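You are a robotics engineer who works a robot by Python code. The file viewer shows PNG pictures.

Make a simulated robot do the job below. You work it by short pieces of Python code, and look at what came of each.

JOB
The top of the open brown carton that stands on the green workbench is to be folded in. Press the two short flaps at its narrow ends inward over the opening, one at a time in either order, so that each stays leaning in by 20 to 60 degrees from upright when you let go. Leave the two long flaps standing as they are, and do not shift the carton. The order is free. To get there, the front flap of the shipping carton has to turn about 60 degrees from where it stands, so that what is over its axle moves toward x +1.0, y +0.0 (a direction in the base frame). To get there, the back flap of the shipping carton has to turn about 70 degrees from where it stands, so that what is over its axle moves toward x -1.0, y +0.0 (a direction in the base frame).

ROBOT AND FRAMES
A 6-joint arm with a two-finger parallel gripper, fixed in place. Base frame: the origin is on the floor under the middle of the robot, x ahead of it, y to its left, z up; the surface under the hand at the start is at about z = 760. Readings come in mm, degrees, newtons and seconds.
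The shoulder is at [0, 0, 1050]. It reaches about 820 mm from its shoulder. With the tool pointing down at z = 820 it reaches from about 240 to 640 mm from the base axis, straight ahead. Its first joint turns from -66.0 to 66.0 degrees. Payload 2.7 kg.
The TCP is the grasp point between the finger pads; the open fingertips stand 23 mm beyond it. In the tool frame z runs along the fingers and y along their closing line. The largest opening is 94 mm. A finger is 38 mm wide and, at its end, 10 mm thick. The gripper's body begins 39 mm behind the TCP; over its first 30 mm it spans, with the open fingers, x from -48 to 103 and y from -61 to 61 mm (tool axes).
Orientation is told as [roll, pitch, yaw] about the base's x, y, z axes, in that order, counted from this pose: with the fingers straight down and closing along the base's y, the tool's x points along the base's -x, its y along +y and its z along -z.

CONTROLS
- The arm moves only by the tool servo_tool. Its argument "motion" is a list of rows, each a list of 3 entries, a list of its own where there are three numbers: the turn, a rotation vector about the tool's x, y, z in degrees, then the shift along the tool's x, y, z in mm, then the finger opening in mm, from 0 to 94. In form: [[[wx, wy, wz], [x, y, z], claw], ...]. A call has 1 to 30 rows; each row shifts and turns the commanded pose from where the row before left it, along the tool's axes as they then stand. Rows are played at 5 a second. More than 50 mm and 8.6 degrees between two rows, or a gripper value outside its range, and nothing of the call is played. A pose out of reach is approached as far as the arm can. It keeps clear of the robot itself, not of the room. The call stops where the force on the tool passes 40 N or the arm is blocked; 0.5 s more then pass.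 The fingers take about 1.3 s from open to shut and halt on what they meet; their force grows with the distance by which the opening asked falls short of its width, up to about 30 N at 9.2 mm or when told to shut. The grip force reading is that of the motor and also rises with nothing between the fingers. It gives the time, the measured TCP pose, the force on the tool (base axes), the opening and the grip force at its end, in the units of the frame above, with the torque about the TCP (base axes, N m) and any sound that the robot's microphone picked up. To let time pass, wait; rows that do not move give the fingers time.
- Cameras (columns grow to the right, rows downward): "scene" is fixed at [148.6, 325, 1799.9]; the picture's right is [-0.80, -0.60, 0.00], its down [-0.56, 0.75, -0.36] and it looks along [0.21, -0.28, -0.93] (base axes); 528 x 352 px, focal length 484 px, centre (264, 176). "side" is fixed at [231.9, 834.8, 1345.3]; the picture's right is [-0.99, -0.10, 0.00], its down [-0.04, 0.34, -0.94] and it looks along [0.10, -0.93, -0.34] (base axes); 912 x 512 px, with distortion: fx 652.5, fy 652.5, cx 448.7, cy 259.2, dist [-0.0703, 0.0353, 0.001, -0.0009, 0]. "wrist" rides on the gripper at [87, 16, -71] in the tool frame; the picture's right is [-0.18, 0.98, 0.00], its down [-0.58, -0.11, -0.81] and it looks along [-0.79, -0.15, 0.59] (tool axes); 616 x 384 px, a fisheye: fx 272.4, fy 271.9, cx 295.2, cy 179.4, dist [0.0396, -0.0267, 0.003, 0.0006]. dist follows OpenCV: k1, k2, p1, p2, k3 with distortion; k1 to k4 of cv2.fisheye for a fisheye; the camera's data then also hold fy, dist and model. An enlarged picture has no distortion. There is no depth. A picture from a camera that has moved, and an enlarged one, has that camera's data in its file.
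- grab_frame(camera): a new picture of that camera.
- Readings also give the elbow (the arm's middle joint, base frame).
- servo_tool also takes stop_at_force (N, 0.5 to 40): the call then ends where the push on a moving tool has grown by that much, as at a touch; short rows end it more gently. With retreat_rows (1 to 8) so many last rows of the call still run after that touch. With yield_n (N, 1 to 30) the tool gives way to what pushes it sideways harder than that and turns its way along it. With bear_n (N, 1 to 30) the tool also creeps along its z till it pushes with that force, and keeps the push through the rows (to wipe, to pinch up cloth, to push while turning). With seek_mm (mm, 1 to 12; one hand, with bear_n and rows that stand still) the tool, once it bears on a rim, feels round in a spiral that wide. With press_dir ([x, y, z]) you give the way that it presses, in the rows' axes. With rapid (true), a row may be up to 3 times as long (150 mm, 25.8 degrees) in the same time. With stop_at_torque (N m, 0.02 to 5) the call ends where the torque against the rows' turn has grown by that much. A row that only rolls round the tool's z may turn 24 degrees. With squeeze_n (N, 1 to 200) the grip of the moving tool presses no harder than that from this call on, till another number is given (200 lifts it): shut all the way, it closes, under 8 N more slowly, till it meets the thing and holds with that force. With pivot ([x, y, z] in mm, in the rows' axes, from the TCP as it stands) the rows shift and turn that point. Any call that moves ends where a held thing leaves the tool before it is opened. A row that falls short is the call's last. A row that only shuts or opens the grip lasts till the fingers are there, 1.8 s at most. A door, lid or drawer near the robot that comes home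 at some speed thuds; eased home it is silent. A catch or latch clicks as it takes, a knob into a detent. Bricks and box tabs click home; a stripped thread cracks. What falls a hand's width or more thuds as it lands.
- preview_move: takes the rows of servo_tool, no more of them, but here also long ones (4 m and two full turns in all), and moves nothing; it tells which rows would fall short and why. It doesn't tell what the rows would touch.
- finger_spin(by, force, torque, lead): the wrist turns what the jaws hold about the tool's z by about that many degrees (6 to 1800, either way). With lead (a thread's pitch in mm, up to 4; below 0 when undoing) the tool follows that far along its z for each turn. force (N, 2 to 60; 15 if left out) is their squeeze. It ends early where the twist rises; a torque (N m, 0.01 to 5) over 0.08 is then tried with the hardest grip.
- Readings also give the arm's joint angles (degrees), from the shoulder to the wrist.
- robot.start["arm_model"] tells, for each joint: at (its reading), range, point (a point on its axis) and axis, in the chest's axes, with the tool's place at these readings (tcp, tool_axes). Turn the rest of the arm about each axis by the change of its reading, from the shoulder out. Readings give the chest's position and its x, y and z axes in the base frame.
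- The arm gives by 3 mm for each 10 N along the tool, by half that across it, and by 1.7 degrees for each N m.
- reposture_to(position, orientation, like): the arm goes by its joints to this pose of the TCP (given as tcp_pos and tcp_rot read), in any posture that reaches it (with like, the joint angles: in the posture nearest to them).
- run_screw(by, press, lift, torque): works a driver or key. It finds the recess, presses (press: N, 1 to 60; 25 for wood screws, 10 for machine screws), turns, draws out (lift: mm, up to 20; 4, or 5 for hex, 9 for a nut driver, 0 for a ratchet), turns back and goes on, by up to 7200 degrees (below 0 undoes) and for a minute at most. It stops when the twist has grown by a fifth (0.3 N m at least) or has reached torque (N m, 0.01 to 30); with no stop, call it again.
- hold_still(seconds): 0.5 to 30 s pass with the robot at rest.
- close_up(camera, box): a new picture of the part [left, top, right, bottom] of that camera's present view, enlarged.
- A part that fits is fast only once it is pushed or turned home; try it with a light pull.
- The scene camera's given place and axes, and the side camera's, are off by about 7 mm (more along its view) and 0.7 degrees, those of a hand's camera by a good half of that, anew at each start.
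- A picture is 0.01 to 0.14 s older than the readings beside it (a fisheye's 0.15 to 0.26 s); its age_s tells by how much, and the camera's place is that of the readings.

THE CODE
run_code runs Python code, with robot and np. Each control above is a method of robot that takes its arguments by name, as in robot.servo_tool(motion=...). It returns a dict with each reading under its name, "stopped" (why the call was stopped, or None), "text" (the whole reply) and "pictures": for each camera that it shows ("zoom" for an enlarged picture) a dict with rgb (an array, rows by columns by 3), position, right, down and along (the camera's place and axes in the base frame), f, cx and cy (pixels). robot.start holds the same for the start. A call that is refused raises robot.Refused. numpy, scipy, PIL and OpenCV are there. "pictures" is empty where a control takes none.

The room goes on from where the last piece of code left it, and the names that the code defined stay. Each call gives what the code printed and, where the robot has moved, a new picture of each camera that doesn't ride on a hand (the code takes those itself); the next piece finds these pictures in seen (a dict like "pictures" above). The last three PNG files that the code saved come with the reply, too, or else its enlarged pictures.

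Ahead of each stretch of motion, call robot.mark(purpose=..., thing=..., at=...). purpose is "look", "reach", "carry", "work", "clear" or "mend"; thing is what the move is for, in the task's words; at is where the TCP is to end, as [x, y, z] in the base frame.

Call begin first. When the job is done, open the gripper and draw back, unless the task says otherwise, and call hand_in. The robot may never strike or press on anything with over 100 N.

Request:
begin()

```text
The code runs in /workdir/runs/start0.
t: 0.0
tcp_pos: [340.3, 188.2, 1171.9]
tcp_rot: [0.1, 0.0, 0.0]
ft_force: [0.5, -1.1, -0.2]
torque: [0.0, 0.01, 0.0]
width: 94.1
gripper_force: 0.1
joint angles: [-36.2, 6.6, 0.0, 92.1, 0.1, 81.2, 36.2]
elbow: [50.7, 38.1, 1364.4]
chest position: [-0.8, 0.6, 1050.1]
chest axes: [[1.0, -0.0002, 0.0], [0.0002, 1.0, 0.0], [0.0, 0.0, 1.0]]
at 0 s; pictures: scene, side
```

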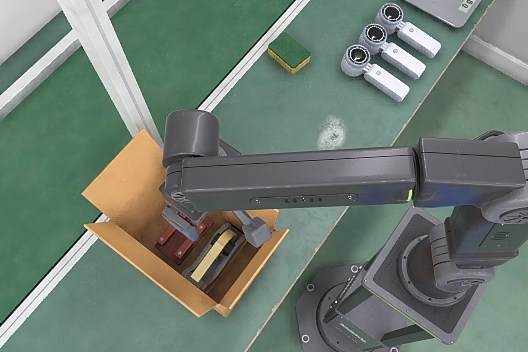

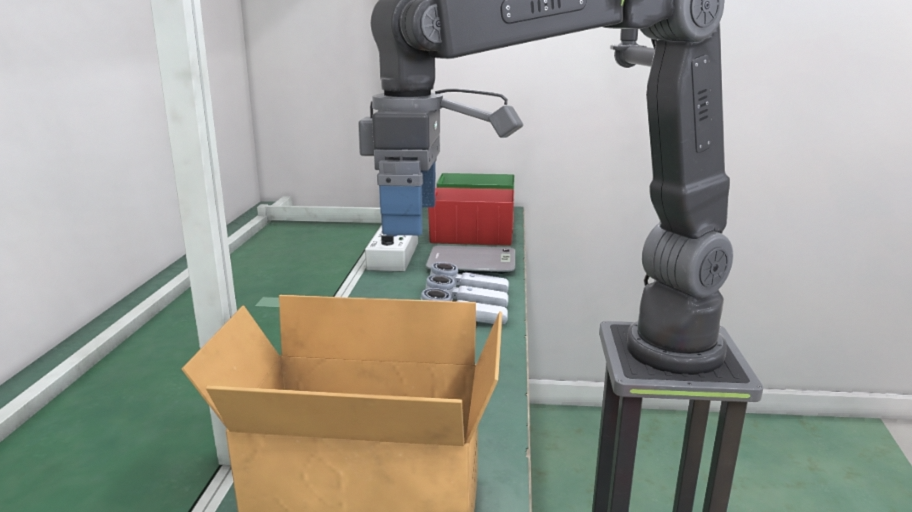

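```python
from PIL import Image
import json
print(robot.start.keys())
print(robot.start['arm_model'])
for c in ['scene','side','wrist']:
    r=robot.grab_frame(camera=c)
    p=r['pictures'][c]
    print(c,{k:v for k,v in p.items() if k!='rgb'})
    globals()['p_'+c]=p
    im=Image.fromarray(p['rgb']); im.resize((im.width*2,im.height*2),Image.LANCZOS).save(c+'0.png')
```

```text
dict_keys(['stopped', 'text', 't', 'tcp_pos', 'tcp_rot', 'ft_force', 'torque', 'width', 'gripper_force', 'joint angles', 'elbow', 'chest position', 'chest axes', 'pictures', 'arm_model'])
{'at': [-36.16, 6.61, 0.0, 92.08, 0.06, 81.23, 36.18], 'range': [[-64.0, 64.0], [-84.0, 118.0], [0.0, 0.0], [2.0, 147.0], [-164.0, 164.0], [-115.0, 115.0], [-172.0, 172.0]], 'point': [[0.0, 0.0, -117.0], [0.0, 0.0, 0.0], [8.9, 6.5, 95.4], [52.4, 38.3, 314.6], [137.5, 100.5, 327.0], [339.9, 188.2, 294.1], [339.9, 188.3, 229.1]], 'axis': [[0.0, 0.0, -1.0], [-0.5901, 0.8073, 0.0], [0.0, 0.0, 0.0], [-0.5901, 0.8073, 0.0], [0.7981, 0.5833, -0.1511], [-0.59, 0.8074, 0.001], [0.0005, 0.0017, -1.0]], 'slides': [False, False, False, False, False, False, False], 'tcp': [340.0, 188.5, 122.1], 'tool_axes': [[-1.0, 0.0004, -0.0005], [0.0004, 1.0, 0.0017], [0.0005, 0.0017, -1.0]]}
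scene {'position': array([ 148.6,  325. , 1799.9]), 'right': array([-0.8012, -0.5984,  0.    ]), 'down': array([-0.5594,  0.7489, -0.3554]), 'along': array([ 0.2127, -0.2847, -0.9347]), 'f': 483.6, 'cx': 264.0, 'cy': 176.0, 'age_s': 0.062}
side {'position': array([ 231.9,  834.8, 1345.3]), 'right': array([-0.9945, -0.1044,  0.    ]), 'down': array([-0.036 ,  0.3428, -0.9387]), 'along': array([ 0.098 , -0.9336, -0.3447]), 'f': 652.5, 'cx': 448.7, 'cy': 259.2, 'fy': 652.5, 'dist': array([-0.0703,  0.0353,  0.001 , -0.0009,  0.    ]), 'model': 'radial', 'age_s': 0.092}
wrist {'position': array([ 252.1,  205.2, 1242.5]), 'right': array([0.1858, 0.9826, 0.0026]), 'down': array([ 0.581 , -0.112 ,  0.8062]), 'along': array([ 0.7924, -0.1482, -0.5916]), 'f': 272.4, 'cx': 295.2, 'cy': 179.4, 'fy': 271.9, 'dist': array([ 0.0396, -0.0267,  0.003 ,  0.0006]), 'model': 'fisheye', 'age_s': 0.204}
at 0 s; pictures: scene0.png, side0.png, wrist0.png
```

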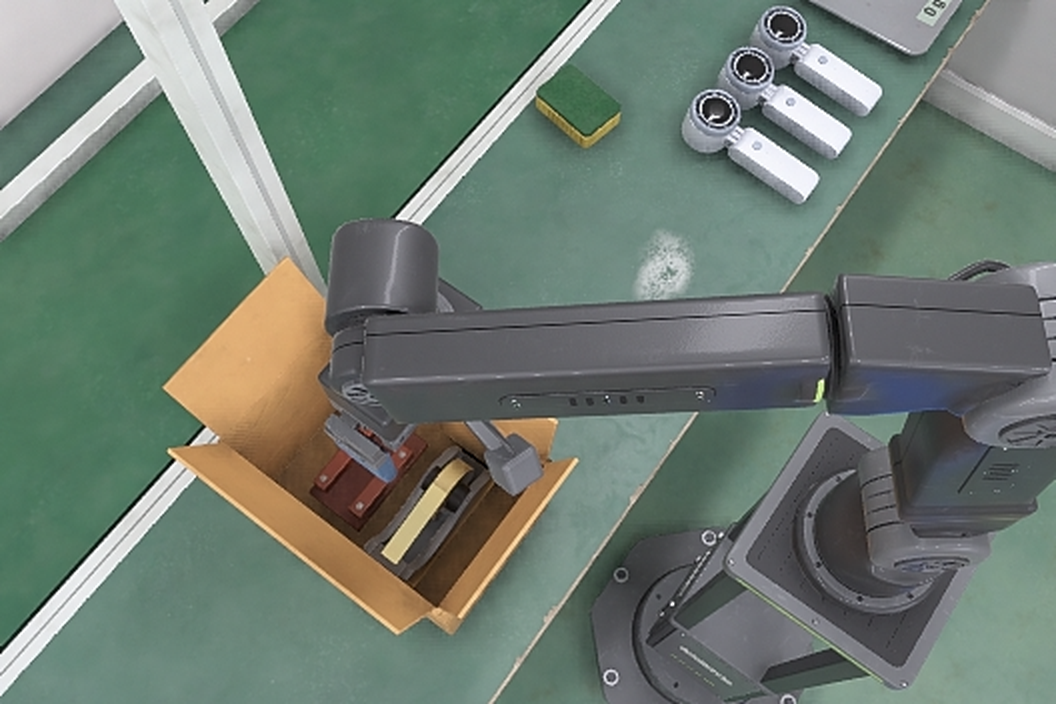

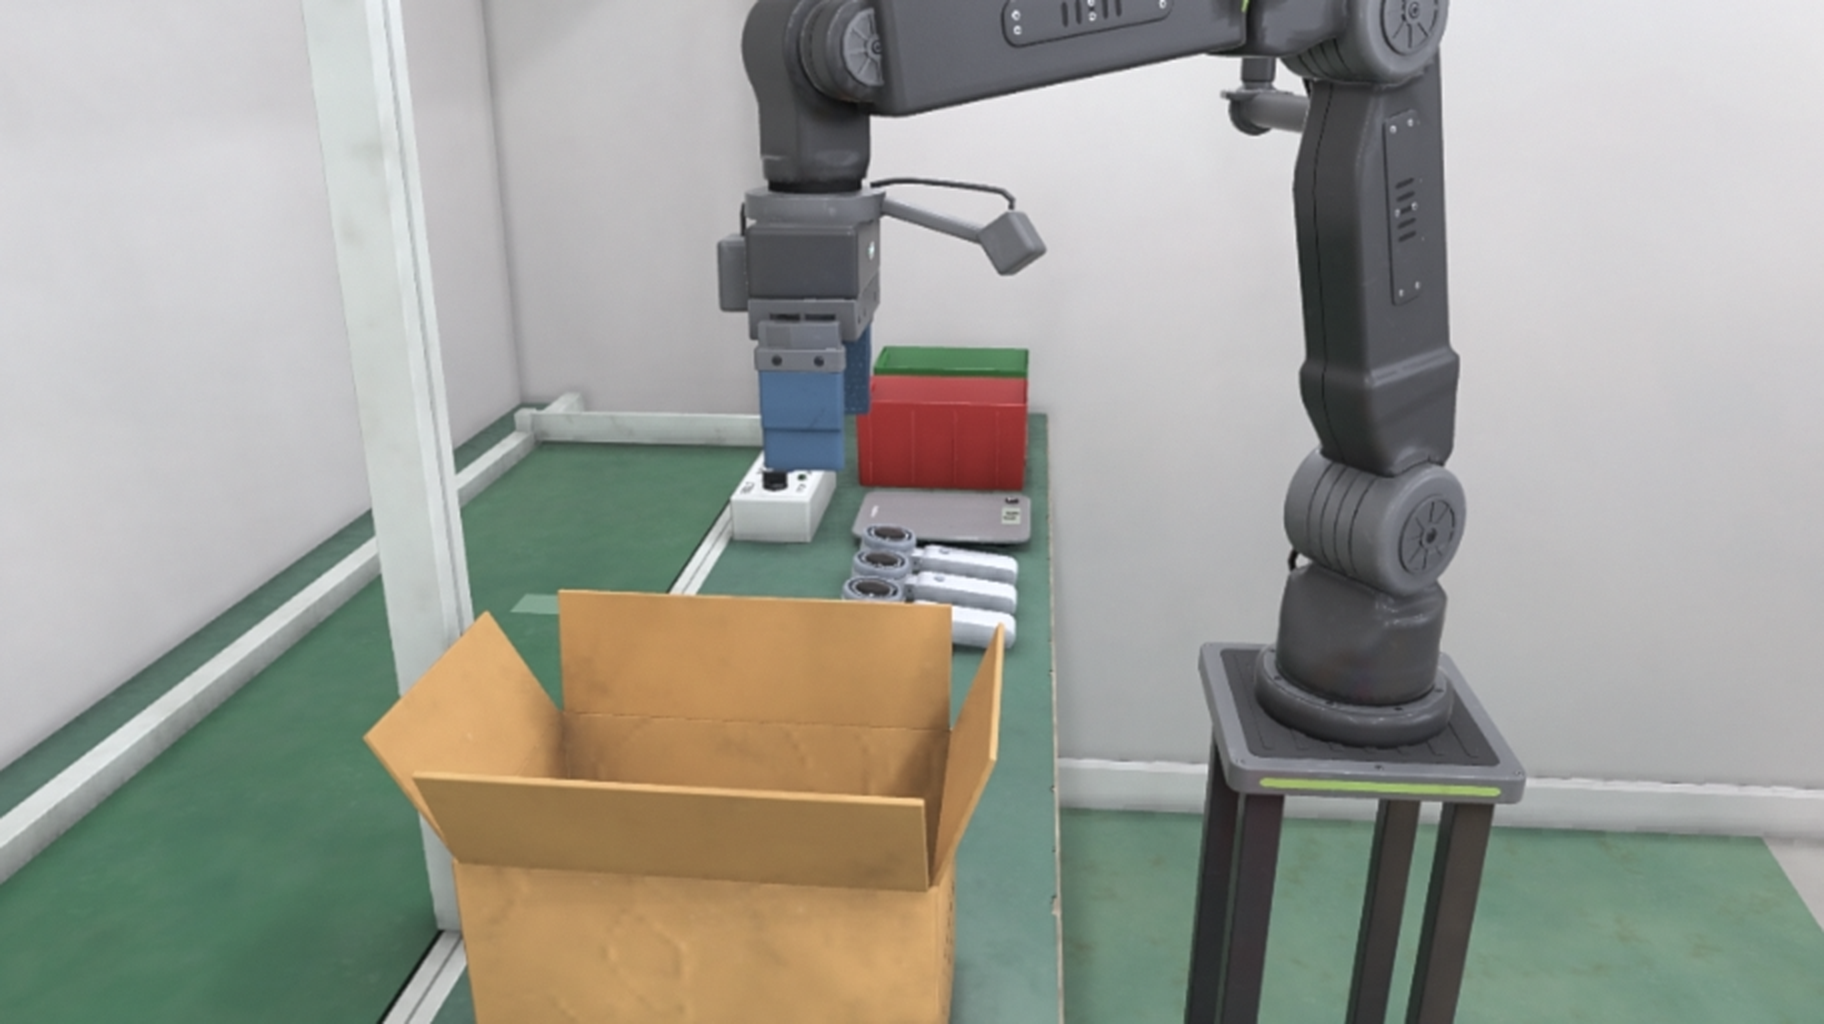

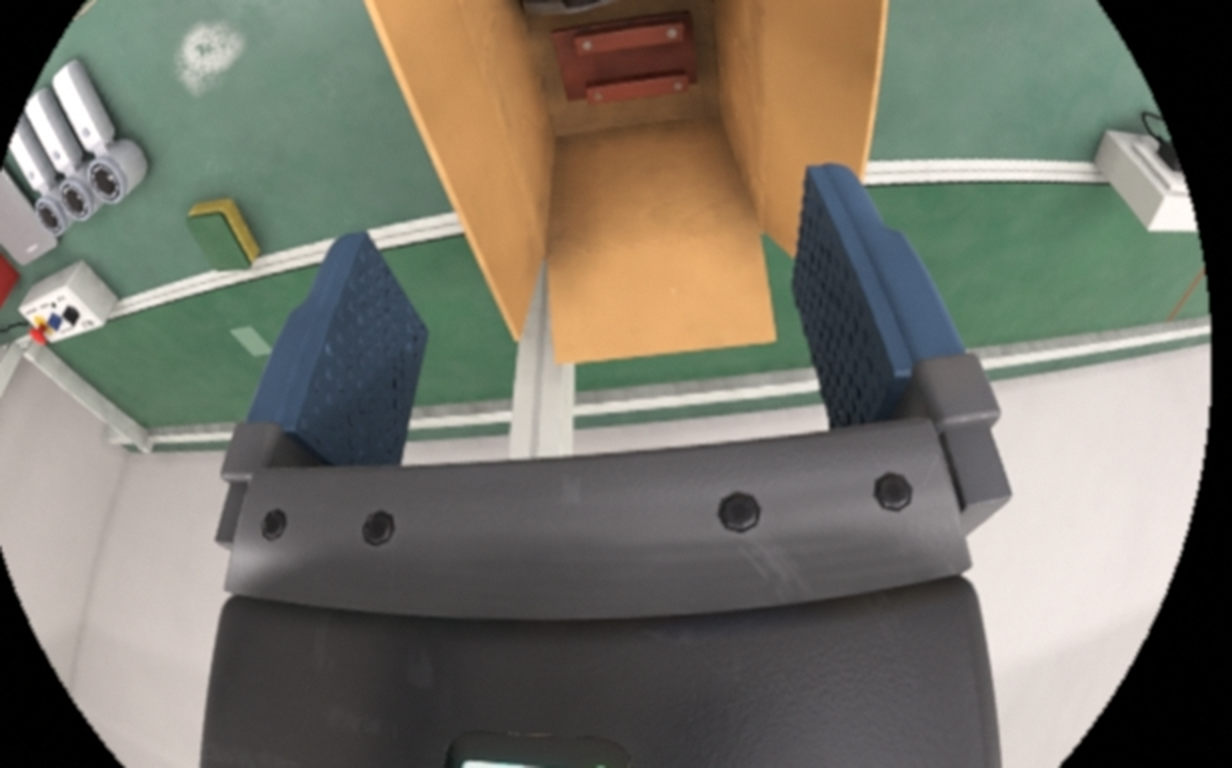

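```python
z1=robot.close_up(camera='side',box=[170,270,350,470])['pictures']['zoom']
z2=robot.close_up(camera='side',box=[390,270,570,470])['pictures']['zoom']
z3=robot.close_up(camera='scene',box=[70,115,310,335])['pictures']['zoom']
for i,z in enumerate([z1,z2,z3]):
    print(z['rgb'].shape,{k:v for k,v in z.items() if k!='rgb'})
    Image.fromarray(z['rgb']).save(f'z{i}.png')
```

```text
(514, 912, 3) {'position': array([ 231.9,  834.8, 1345.3]), 'right': array([-0.9945, -0.1044,  0.    ]), 'down': array([-0.036 ,  0.3428, -0.9387]), 'along': array([ 0.098 , -0.9336, -0.3447]), 'f': 1649.8, 'cx': 938.7, 'cy': -27.5, 'age_s': 0.092}
(514, 912, 3) {'position': array([ 231.9,  834.8, 1345.3]), 'right': array([-0.9945, -0.1044,  0.    ]), 'down': array([-0.036 ,  0.3428, -0.9387]), 'along': array([ 0.098 , -0.9336, -0.3447]), 'f': 1661.7, 'cx': 375.1, 'cy': -27.7, 'age_s': 0.092}
(352, 528, 3) {'position': array([ 148.6,  325. , 1799.9]), 'right': array([-0.8012, -0.5984,  0.    ]), 'down': array([-0.5594,  0.7489, -0.3554]), 'along': array([ 0.2127, -0.2847, -0.9347]), 'f': 773.7, 'cx': 382.4, 'cy': 97.6, 'age_s': 0.062}
at 0 s; pictures: z0.png, z1.png, z2.png
```

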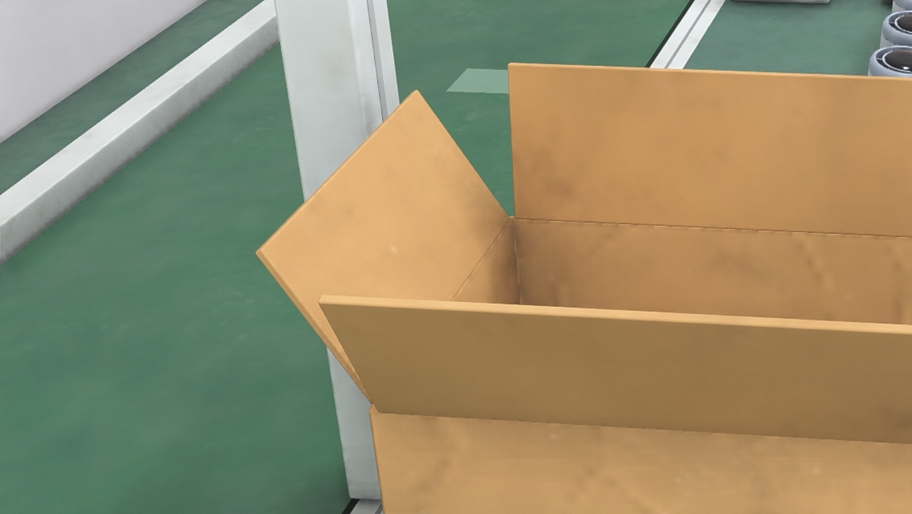

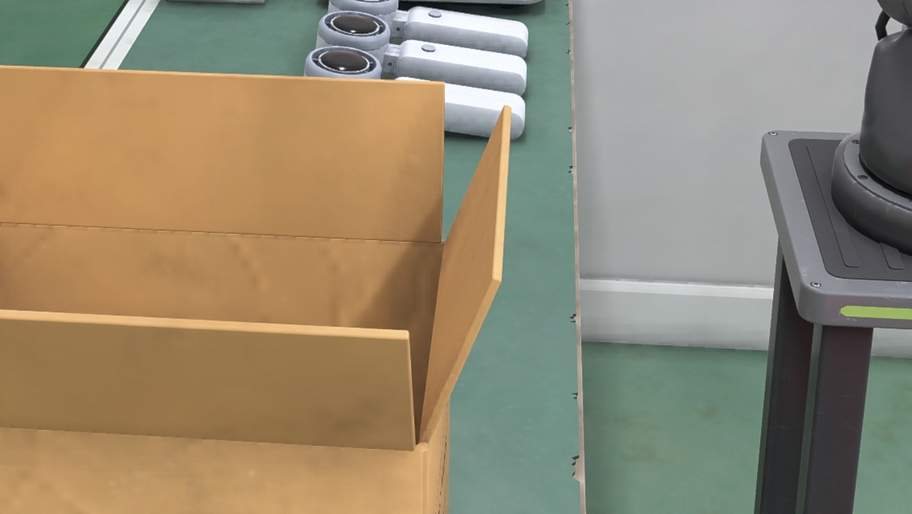

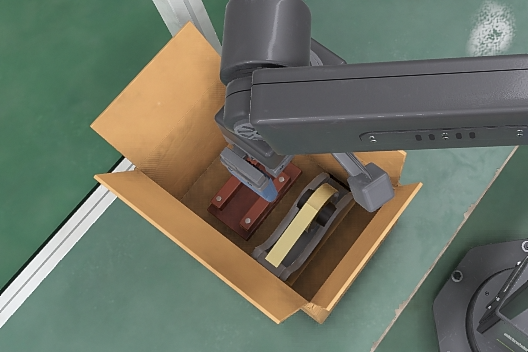

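```python
z4=robot.close_up(camera='scene',box=[70,120,190,250])['pictures']['zoom']
z5=robot.close_up(camera='scene',box=[180,200,300,325])['pictures']['zoom']
z6=robot.close_up(camera='wrist',box=[170,0,460,200])['pictures']['zoom']
for i,z in enumerate([z4,z5,z6]):
    print(z['rgb'].shape,{k:v for k,v in z.items() if k!='rgb'})
    im=Image.fromarray(z['rgb']); im.resize((im.width*2,im.height*2),Image.LANCZOS).save(f'z{i}.png')
```

```text
(352, 528, 3) {'position': array([ 148.6,  325. , 1799.9]), 'right': array([-0.8012, -0.5984,  0.    ]), 'down': array([-0.5594,  0.7489, -0.3554]), 'along': array([ 0.2127, -0.2847, -0.9347]), 'f': 1309.3, 'cx': 626.8, 'cy': 151.6, 'age_s': 0.062}
(352, 528, 3) {'position': array([ 148.6,  325. , 1799.9]), 'right': array([-0.8012, -0.5984,  0.    ]), 'down': array([-0.5594,  0.7489, -0.3554]), 'along': array([ 0.2127, -0.2847, -0.9347]), 'f': 1361.7, 'cx': 331.6, 'cy': -67.6, 'age_s': 0.062}
(616, 616, 3) {'position': array([ 252.1,  205.2, 1242.5]), 'right': array([0.1858, 0.9826, 0.0026]), 'down': array([ 0.581 , -0.112 ,  0.8062]), 'along': array([ 0.7924, -0.1482, -0.5916]), 'f': 440.6, 'cx': 255.1, 'cy': 485.7, 'age_s': 0.204}
at 0 s; pictures: z0.png, z1.png, z2.png
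```

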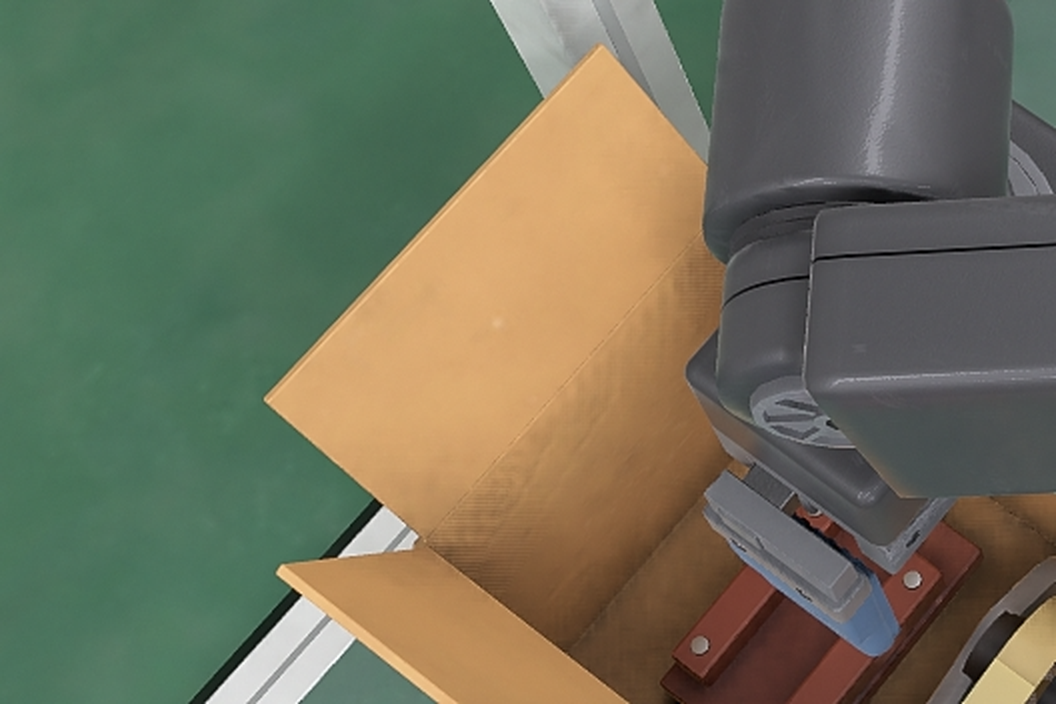

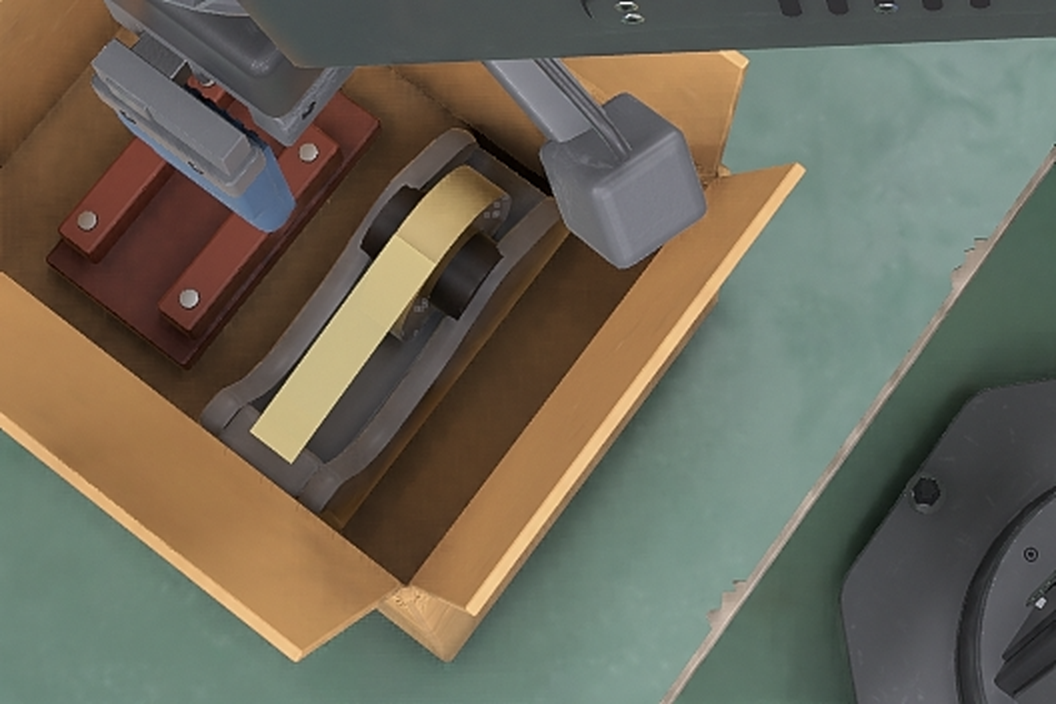

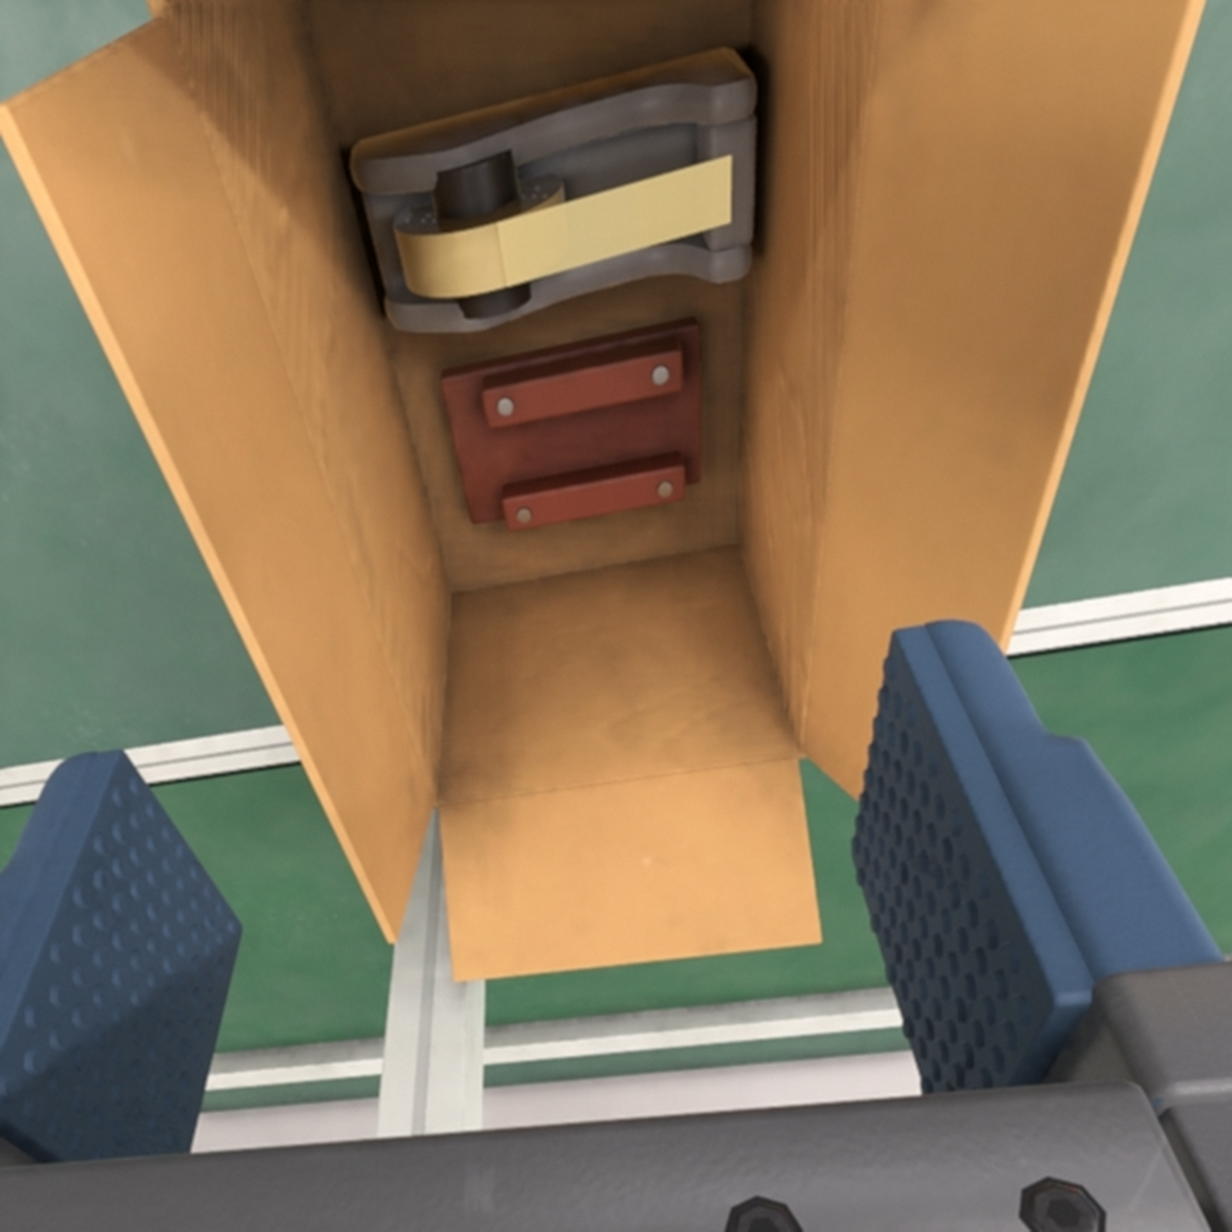

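```python
def ray(p,u,v):
    d=p['along']+p['right']*(u-p['cx'])/p['f']+p['down']*(v-p['cy'])/p['f']
    return p['position'],d/np.linalg.norm(d)
def tri(*rs):
    A=np.zeros((3,3));b=np.zeros(3)
    for o,d in rs:
        M=np.eye(3)-np.outer(d,d);A+=M;b+=M@o
    x=np.linalg.solve(A,b)
    return x,[round(float(np.linalg.norm(np.cross(x-o,d))),1) for o,d in rs]
def proj(p,X):
    d=np.array(X)-p['position']
    return np.array([p['cx']+p['f']*(d@p['right'])/(d@p['along']),p['cy']+p['f']*(d@p['down'])/(d@p['along'])])
obs={
'back tip -y':[(z1,416,91),(z4,601/2,45/2),(z6,456/2,980/2)],
'back tip +y':[(z1,258,252),(z4,266/2,400/2),(z6,821/2,941/2)],
'back hinge +y':[(z1,374,408),(z4,422/2,541/2),(z6,802/2,757/2)],
'back hinge -y':[(z1,512,218),(z6,438/2,806/2)],
'long+y tip back':[(z1,320,298),(z4,278/2,570/2)],
'long+y tip front':[(z2,408,333),(z5,298/2,658/2)],
'long-y tip back':[(z1,509,64),(z6,391/2,941/2)],
'long-y tip front':[(z2,444,84),(z5,746/2,60/2),(z6,2/2,108/2)],
'front tip -y':[(z2,507,107),(z5,800/2,166/2)],
'front tip +y':[(z2,497,280),(z5,472/2,612/2)],
'front hinge +y':[(z2,422,443),(z5,404/2,590/2)],
'front hinge -y':[(z2,444,242),(z5,722/2,175/2),(z6,165/2,14/2)],
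'spot':[(z1,394,250),(z4,497/2,323/2),(z6,647/2,861/2)],
}
P={}
for k,o in obs.items():
    x,e=tri(*[ray(*a) for a in o]);P[k]=x;print(k,x.round(1),e)
```

```text
back tip -y [ 558.6  133.  1014.5] [2.2, 9.0, 9.4]
back tip +y [ 561.6  289.2 1012.9] [1.9, 10.1, 9.0]
back hinge +y [520.4 291.6 944.2] [2.1, 10.3, 9.1]
back hinge -y [523.7 120.8 940.9] [0.3, 0.3]
long+y tip back [ 511.   336.7 1026. ] [0.3, 0.3]
long+y tip front [ 269.3  335.1 1026.5] [3.5, 3.5]
long-y tip back [ 523.7  104.5 1018.2] [0.7, 0.7]
long-y tip front [ 270.9  118.2 1026.9] [3.7, 6.5, 6.8]
front tip -y [ 240.4  140.2 1025. ] [3.8, 3.8]
front tip +y [ 239.1  296.9 1027. ] [4.1, 4.1]
front hinge +y [266.6 301.7 957. ] [3.3, 3.3]
front hinge -y [268.6 131.6 949.2] [3.9, 9.4, 8.3]
spot [537.2 221.8 977.6] [1.8, 10.2, 9.6]
at 0 s; pictures: none, as the robot has not moved
```

```python
z7=robot.close_up(camera='side',box=[340,90,530,250])['pictures']['zoom']
z8=robot.close_up(camera='side',box=[590,220,780,410])['pictures']['zoom']
z9=robot.close_up(camera='scene',box=[355,195,500,350])['pictures']['zoom']
for i,z in enumerate([z7,z8,z9]):
    print(z['rgb'].shape,{k:v for k,v in z.items() if k in('f','cx','cy')})
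    im=Image.fromarray(z['rgb']); im.resize((im.width*2,im.height*2),Image.LANCZOS).save(f'z{i}.png')
```

```text
(514, 912, 3) {'f': 2080.6, 'cx': 499.7, 'cy': 543.1}
(514, 912, 3) {'f': 1730.5, 'cx': -180.5, 'cy': 106.3}
(352, 528, 3) {'f': 1098.1, 'cx': -71.5, 'cy': -43.1}
at 0 s; pictures: z0.png, z1.png, z2.png
```

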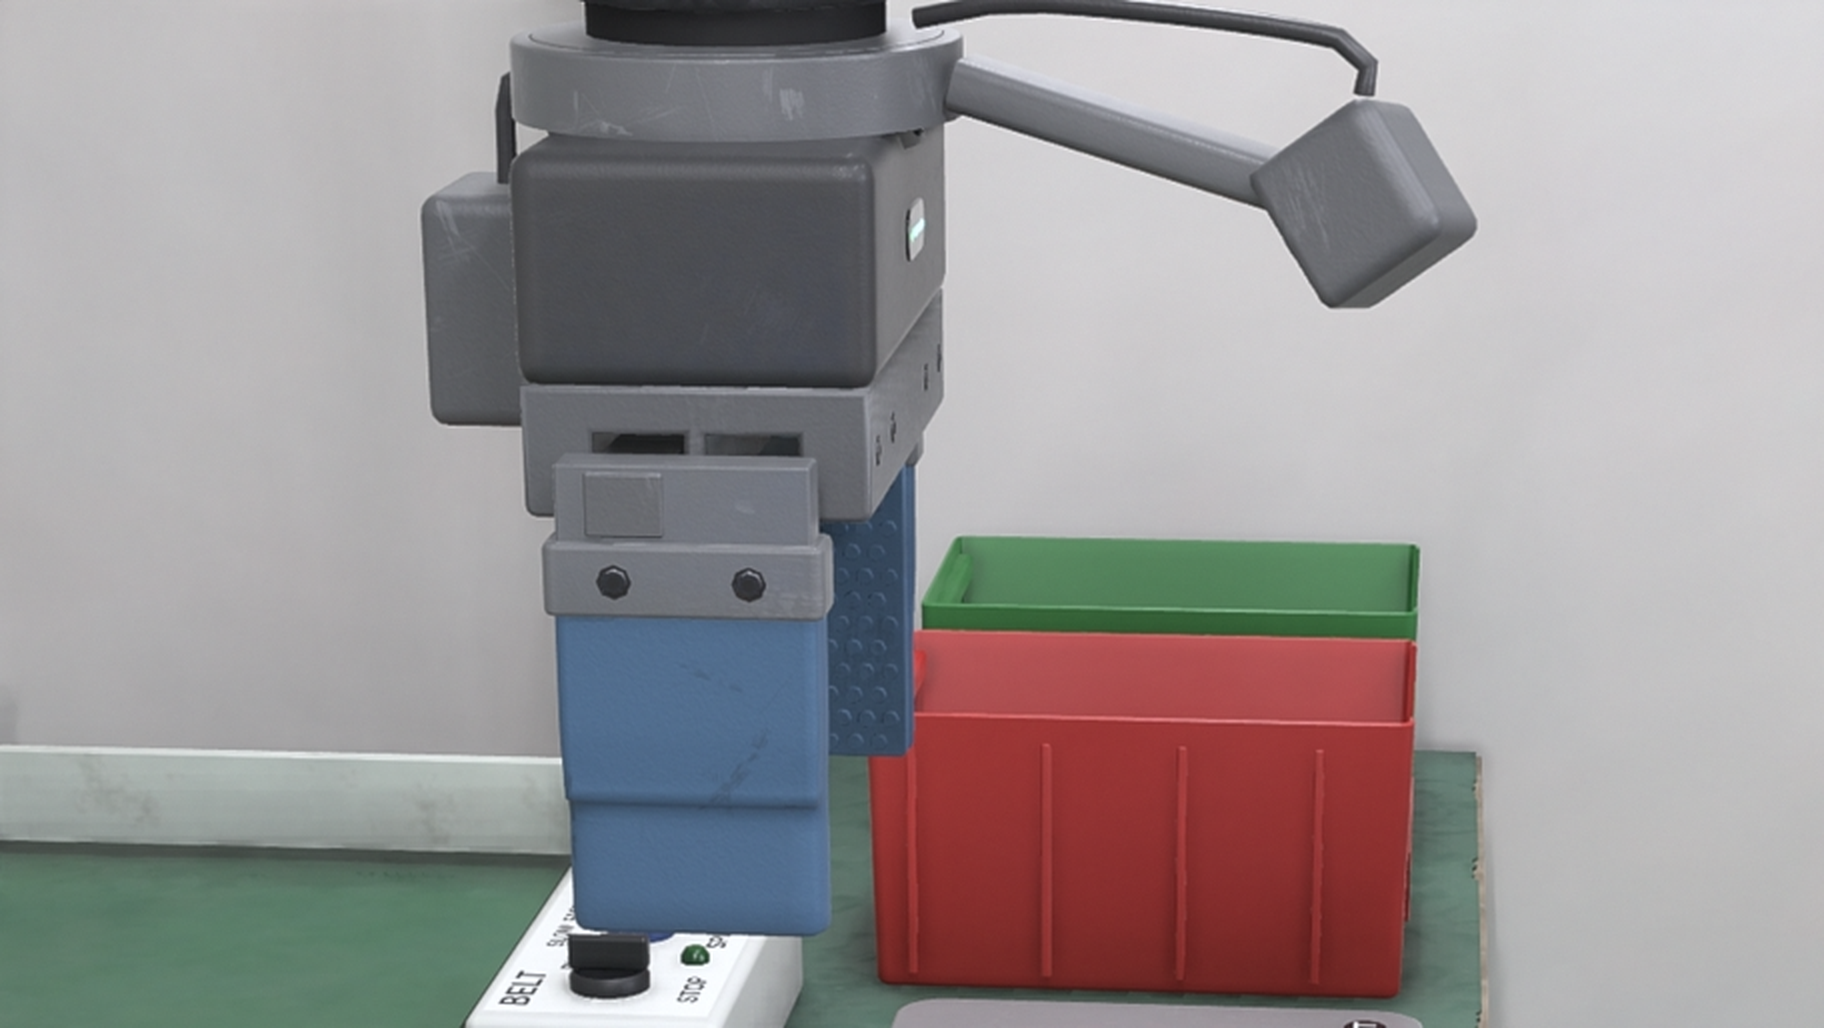

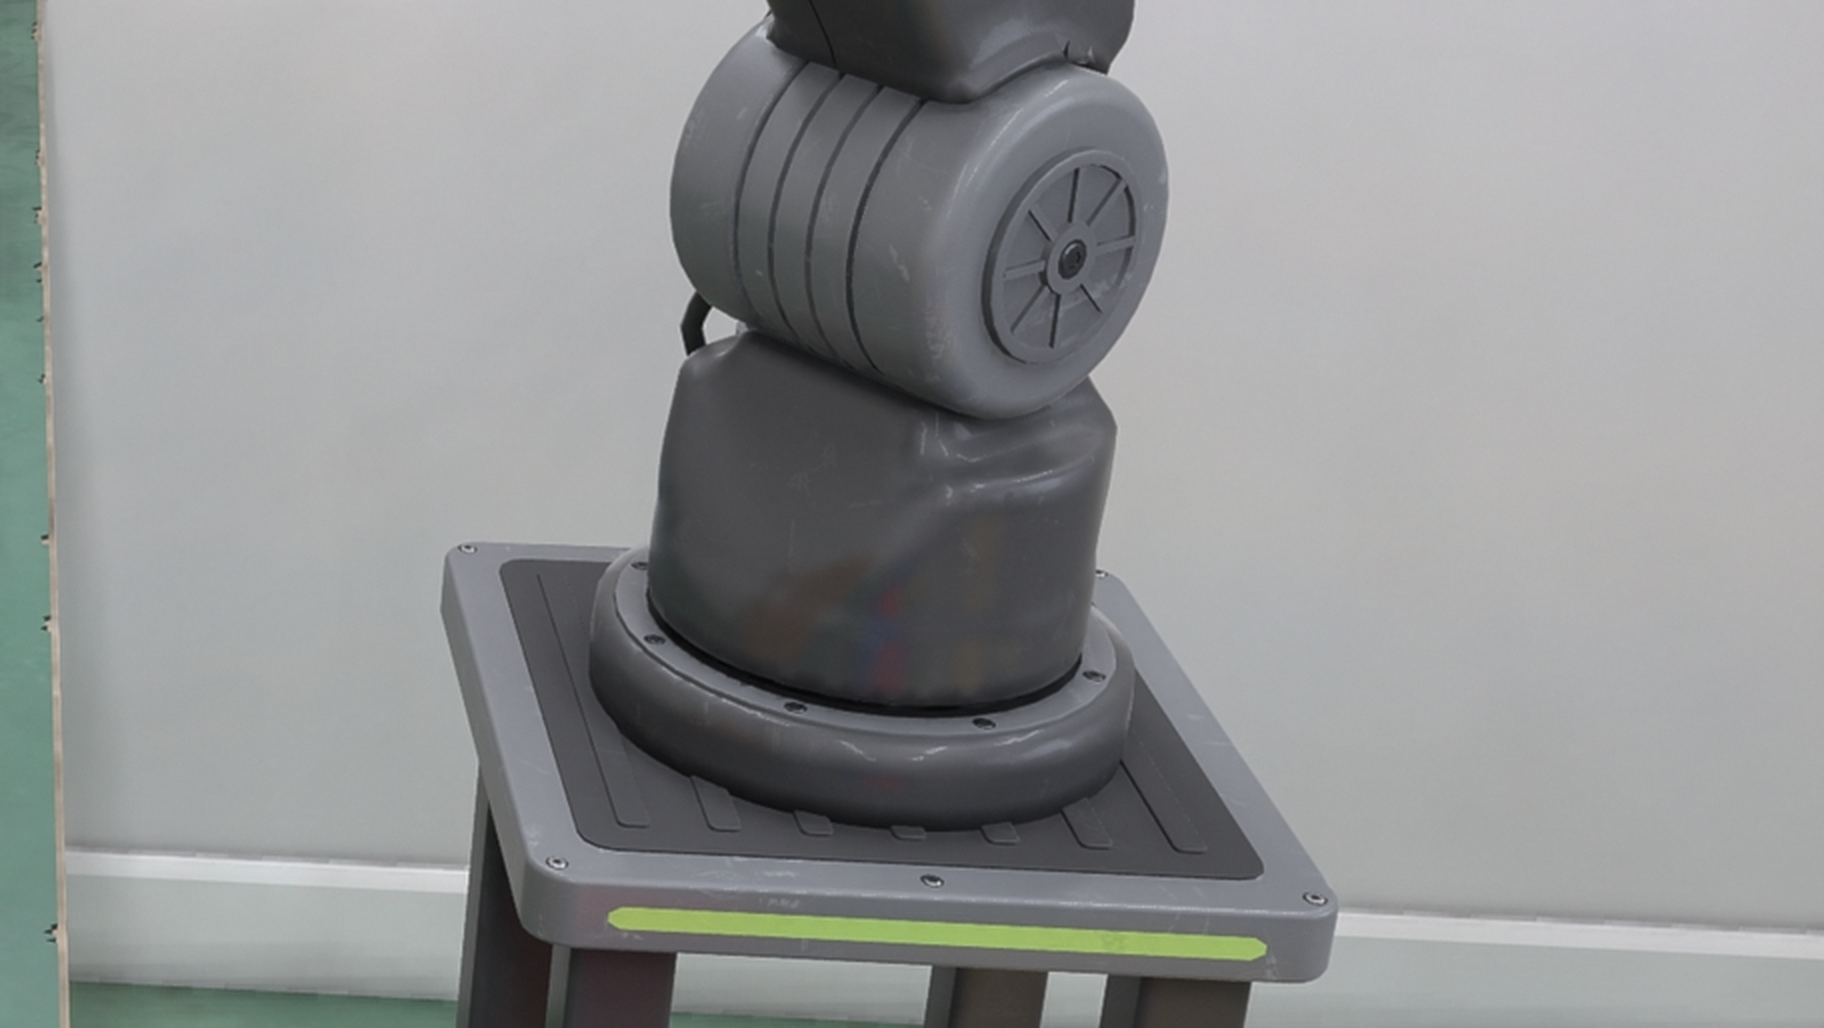

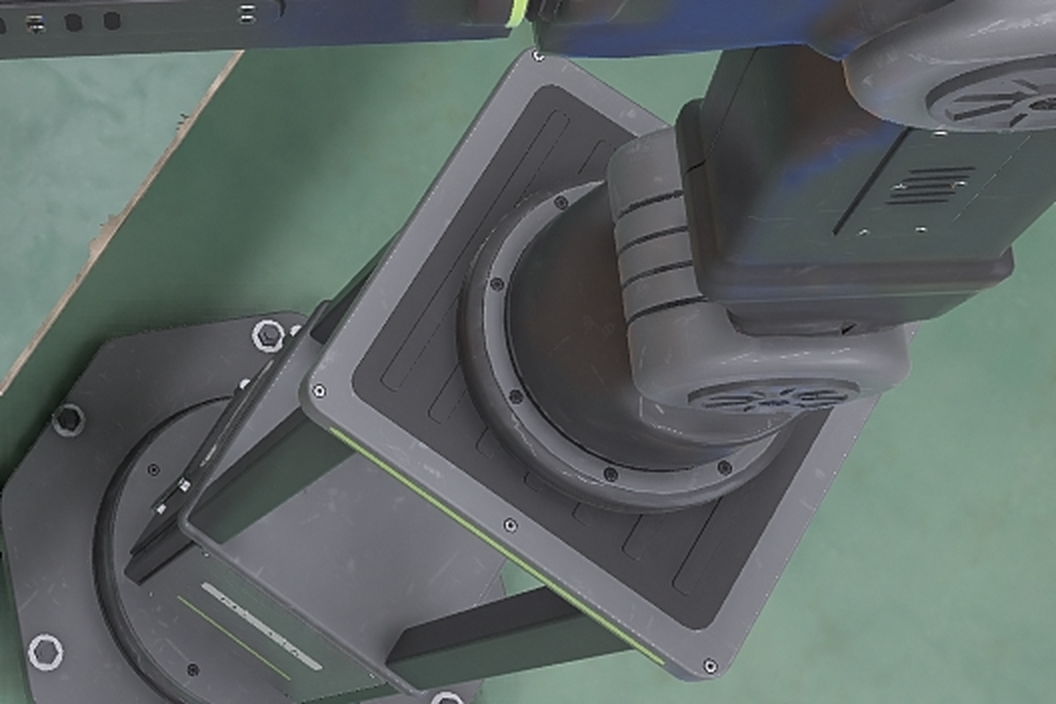

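```python
from scipy.optimize import least_squares
from scipy.spatial.transform import Rotation as Rot
def camname(p):
    if np.allclose(p['position'],p_scene['position']):return 0
    if np.allclose(p['position'],p_side['position']):return 1
    return 2
def corr(p,C):
    c=C[camname(p)]
    B=np.array([p['right'],p['down'],p['along']]).T
    B2=B@Rot.from_rotvec(np.radians(c[3:])).as_matrix()
    q=dict(p);q['position']=p['position']+B@c[:3];q['right'],q['down'],q['along']=B2.T
    return q
obs.update({
'rivet1':[(z5,87/2,220/2),(z6,665/2,489/2)],
'rivet2':[(z5,189/2,298/2),(z6,660/2,375/2)],
'rivet3':[(z5,308/2,152/2),(z6,505/2,406/2)],
'tape1':[(z5,251/2,433/2),(z6,731/2,222/2)],
'tape2':[(z5,291/2,463/2),(z6,731/2,156/2)],
})
names=list(obs)
X0=np.array([tri(*[ray(*a) for a in obs[k]])[0] for k in names])
tx,ty,tz=340.3,188.2,1171.9
known=[((tx-19,ty-47,tz-23),[(z7,908/2,756/2),(z6,122/2,750/2)]),
((tx+19,ty-47,tz-23),[(z6,242/2,928/2)]),
((tx-19,ty+47,tz-23),[(z6,892/2,630/2)]),
((tx+19,ty+47,tz-23),[(z6,853/2,850/2)]),
((tx,ty+54,tz-23),[(z7,702/2,934/2)]),
]
plate=[((1,1),[(z8,556/2,862/2),(z9,319/2,390/2)]),((0,1),[(z8,932/2,880/2),(z9,510/2,525/2)]),((-1,1),[(z8,1315/2,898/2),(z9,710/2,665/2)]),((1,-1),[(z8,467/2,548/2),(z9,538/2,56/2)]),((-1,-1),[(z8,1099/2,574/2)])]
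def res(v):
    C=v[:18].reshape(3,6);a,b,h=v[18:21];X=v[21:].reshape(-1,3);r=[]
    for i,s in enumerate([1,1,.55]):
        r+=list(C[i]/(np.array([4,4,7,.45,.45,.45])*s))
    for k,x in zip(names,X):
        for p,u,w in obs[k]:
            sg=0.5 if k[:4] in('rive','tape','spot') else 1.5
            r+=list((proj(corr(p,C),x)-(u,w))/p['f']*np.linalg.norm(x-p['position'])/sg)
    for x,o in known:
        for p,u,w in o: r+=list((proj(corr(p,C),x)-(u,w))/p['f']*np.linalg.norm(x-p['position'])/1.0)
    for (i,j),o in plate:
        x=np.array([i*a,j*b,h])
        for p,u,w in o: r+=list((proj(corr(p,C),x)-(u,w))/p['f']*np.linalg.norm(x-p['position'])/0.7)
    D=dict(zip(names,X))
    for m,n in [('back tip -y','back tip +y'),('front tip -y','front tip +y'),('long+y tip back','long+y tip front'),('long-y tip back','long-y tip front'),('back hinge +y','front hinge +y'),('back hinge -y','front hinge -y'),('back hinge -y','back hinge +y')]:
        r.append((D[m][2]-D[n][2])/1.5)
    return np.array(r)
s=least_squares(res,np.r_[np.zeros(18),90,90,900,X0.ravel()])
C=s.x[:18].reshape(3,6);print(C.round(2),s.x[18:21],s.cost,len(s.fun))
P=dict(zip(names,s.x[21:].reshape(-1,3)))
for k in P:print(k,P[k].round(1))
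```

```text
[[ 1.47 -4.1   4.11  0.96  0.25  0.24]
 [-1.61  0.59 -3.98 -0.07  0.07  0.3 ]
 [-0.73  0.99  5.63  0.08  0.07 -0.16]] [ 88.31175354  87.60105149 907.14777225] 11.797869692853608 139
back tip -y [ 568.9  120.7 1008.3]
back tip +y [ 570.   279.6 1008.3]
back hinge +y [528.7 281.9 938.7]
back hinge -y [527.  119.7 938.9]
long+y tip back [ 525.2  318.  1013. ]
long+y tip front [ 275.8  317.7 1013.1]
long-y tip back [ 525.8  104.3 1017.4]
long-y tip front [ 275.8  105.2 1017.5]
front tip -y [ 245.1  120.2 1014. ]
front tip +y [ 244.5  279.3 1014.1]
front hinge +y [273.5 282.3 939.3]
front hinge -y [274.6 118.7 938.8]
spot [546.4 211.2 971.6]
rivet1 [476.9 240.8 790.2]
rivet2 [426.5 240.8 790.3]
rivet3 [427.8 169.7 785.6]
tape1 [369.9 267.1 818.1]
tape2 [351.3 266.9 817.7]
at 0 s; pictures: none, as the robot has not moved
```

```python
def atz(p,u,v,z):
    o,d=ray(corr(p,C),u,v);return o+d*(z-o[2])/d[2]
def atx(p,u,v,x):
    o,d=ray(corr(p,C),u,v);return o+d*(x-o[0])/d[0]
def aty(p,u,v,y):
    o,d=ray(corr(p,C),u,v);return o+d*(y-o[1])/d[1]
print('post foot',atz(z1,350,498,762),atz(z1,382,499,762))
for x in (540,560,580,600):
    print(x,atx(z6,484/2,1120/2,x).round(),atx(z6,378/2,1130/2,x).round(), atx(z1,348,2,x).round(),atx(z1,385,2,x).round(),atx(z1,274,2,x).round())

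R0=np.diag([-1.,1.,-1.])
def Rof(rpy): return Rot.from_euler('xyz',rpy,degrees=True).as_matrix()@R0
cmd=dict(p=np.array(robot.start['tcp_pos'],float),R=Rof(robot.start['tcp_rot']))
def rows_for(pts,ws,Rs=None,st=None):
    st=st or cmd
    p=st['p'].copy();R=st['R'].copy();rows=[]
    for i,q in enumerate(pts):
        Rn=R0 if Rs is None else Rs[i]
        w=np.degrees(Rot.from_matrix(R.T@Rn).as_rotvec())
        rows.append([w.round(3).tolist(),(R.T@(np.array(q)-p)).round(2).tolist(),float(ws if np.isscalar(ws) else ws[i])])
        p=np.array(q,float);R=Rn
    return rows,dict(p=p,R=R)
def bez(cp,n,ease=True):
    from scipy.special import comb
    cp=np.array(cp,float);k=len(cp)-1;t=np.linspace(0,1,400)
    c=sum(comb(k,i)*(t**i*(1-t)**(k-i))[:,None]*cp[i] for i in range(k+1))
    s=np.r_[0,np.cumsum(np.linalg.norm(np.diff(c,axis=0),axis=1))]
    u=np.arange(1,n+1)/n
    if ease:u=0.4*u+0.6*(3*u**2-2*u**3)
    return np.array([np.interp(u*s[-1],s,c[:,j]) for j in range(3)]).T
app=bez([cmd['p'],(240,198,1140),(205,200,1090),(214,200,1020)],10)
rows,e=rows_for(app,np.linspace(94,0,9)[1:].tolist()+[0,0])
print(app.round())
print(robot.preview_move(motion=rows)['text'])
r2,_=rows_for([(214,200,1020),(310,200,995),(330,200,1055),(602,210,1055),(602,210,1012),(490,205,995)],0)
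print(robot.preview_move(motion=r2)['text'])
```

```text
post foot [634.44106151 123.80291505 762.        ] [616.50819174 122.93539124 762.        ]
540 [ 540.  141. 1094.] [ 540.  101. 1094.] [ 540.  235. 1101.] [ 540.  202. 1088.] [ 540.  292. 1123.]
560 [ 560.  137. 1083.] [ 560.   94. 1084.] [ 560.  195. 1085.] [ 560.  160. 1072.] [ 560.  256. 1109.]
580 [ 580.  133. 1073.] [ 580.   87. 1074.] [ 580.  156. 1069.] [ 580.  119. 1055.] [ 580.  220. 1094.]
600 [ 600.  128. 1063.] [ 600.   80. 1063.] [ 600.  116. 1053.] [ 600.   77. 1038.] [ 600.  185. 1080.]
[[ 329.  189. 1168.]
 [ 311.  191. 1161.]
 [ 290.  193. 1152.]
 [ 267.  195. 1138.]
 [ 245.  197. 1120.]
 [ 228.  198. 1098.]
 [ 217.  199. 1074.]
 [ 213.  200. 1051.]
 [ 213.  200. 1032.]
 [ 214.  200. 1020.]]
every row is in reach
would fall short: row 4, 5, 6 (row 4: the arm is stretched; short by 17.0 mm and 0.0 degrees; another posture of the arm reaches the last pose)
at 0 s; pictures: scene, side
```

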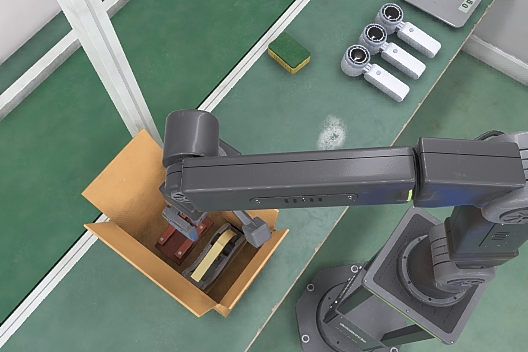

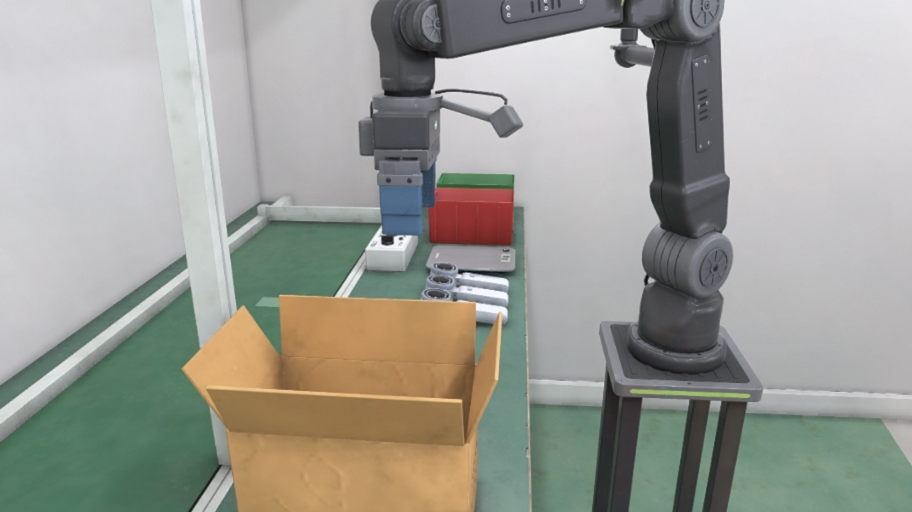

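```python
def go(pts,ws=0,Rs=None,**kw):
    global cmd
    rows,e=rows_for(pts,ws,Rs)
    r=robot.servo_tool(motion=rows,**kw)
    cmd=e if not r['stopped'] else dict(p=np.array(r['tcp_pos'],float),R=Rof(r['tcp_rot']))
    print(r['text']);return r
app=bez([cmd['p'],(250,198,1140),(207,200,1095),(215,200,1021)],10)
robot.mark(purpose='reach',thing='front short flap of the carton',at=app[-1].tolist())
r=go(app,np.linspace(94,0,9)[1:].tolist()+[0,0])
za=robot.close_up(camera='side',box=[390,270,570,470])['pictures']['zoom']
zb=robot.close_up(camera='scene',box=[180,200,300,325])['pictures']['zoom']
w=robot.grab_frame(camera='wrist')['pictures']['wrist']
for i,z in enumerate([za,zb,w]):
    im=Image.fromarray(z['rgb']); im.resize((im.width*2,im.height*2),Image.LANCZOS).save(f'z{i}.png')
t=np.array(r['tcp_pos'])
print([ (2*proj(corr(za,C),t+d)).round() for d in [(19,8,-23),(-19,8,-23)]])
```

```text
t: 2.4
tcp_pos: [214.7, 199.0, 1019.8]
tcp_rot: [0.1, 0.1, 0.0]
ft_force: [0.2, 0.6, 0.2]
torque: [0.03, -0.01, 0.0]
width: 0.1
gripper_force: 23.5
joint angles: [-52.3, -1.1, 0.0, 129.6, 0.2, 51.5, 52.2]
elbow: [14.3, 19.7, 1371.5]
joints allow a turn about the tool's z of: [120.0, -220.0]
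chest position: [-0.8, 0.6, 1050.1]
chest axes: [[1.0, 0.0, 0.0], [0.0, 1.0, 0.0], [0.0, 0.0, 1.0]]
[array([1055.,  459.]), array([1234.,  467.])]
at 2 s; pictures: scene, side, z0.png, z1.png, z2.png
```

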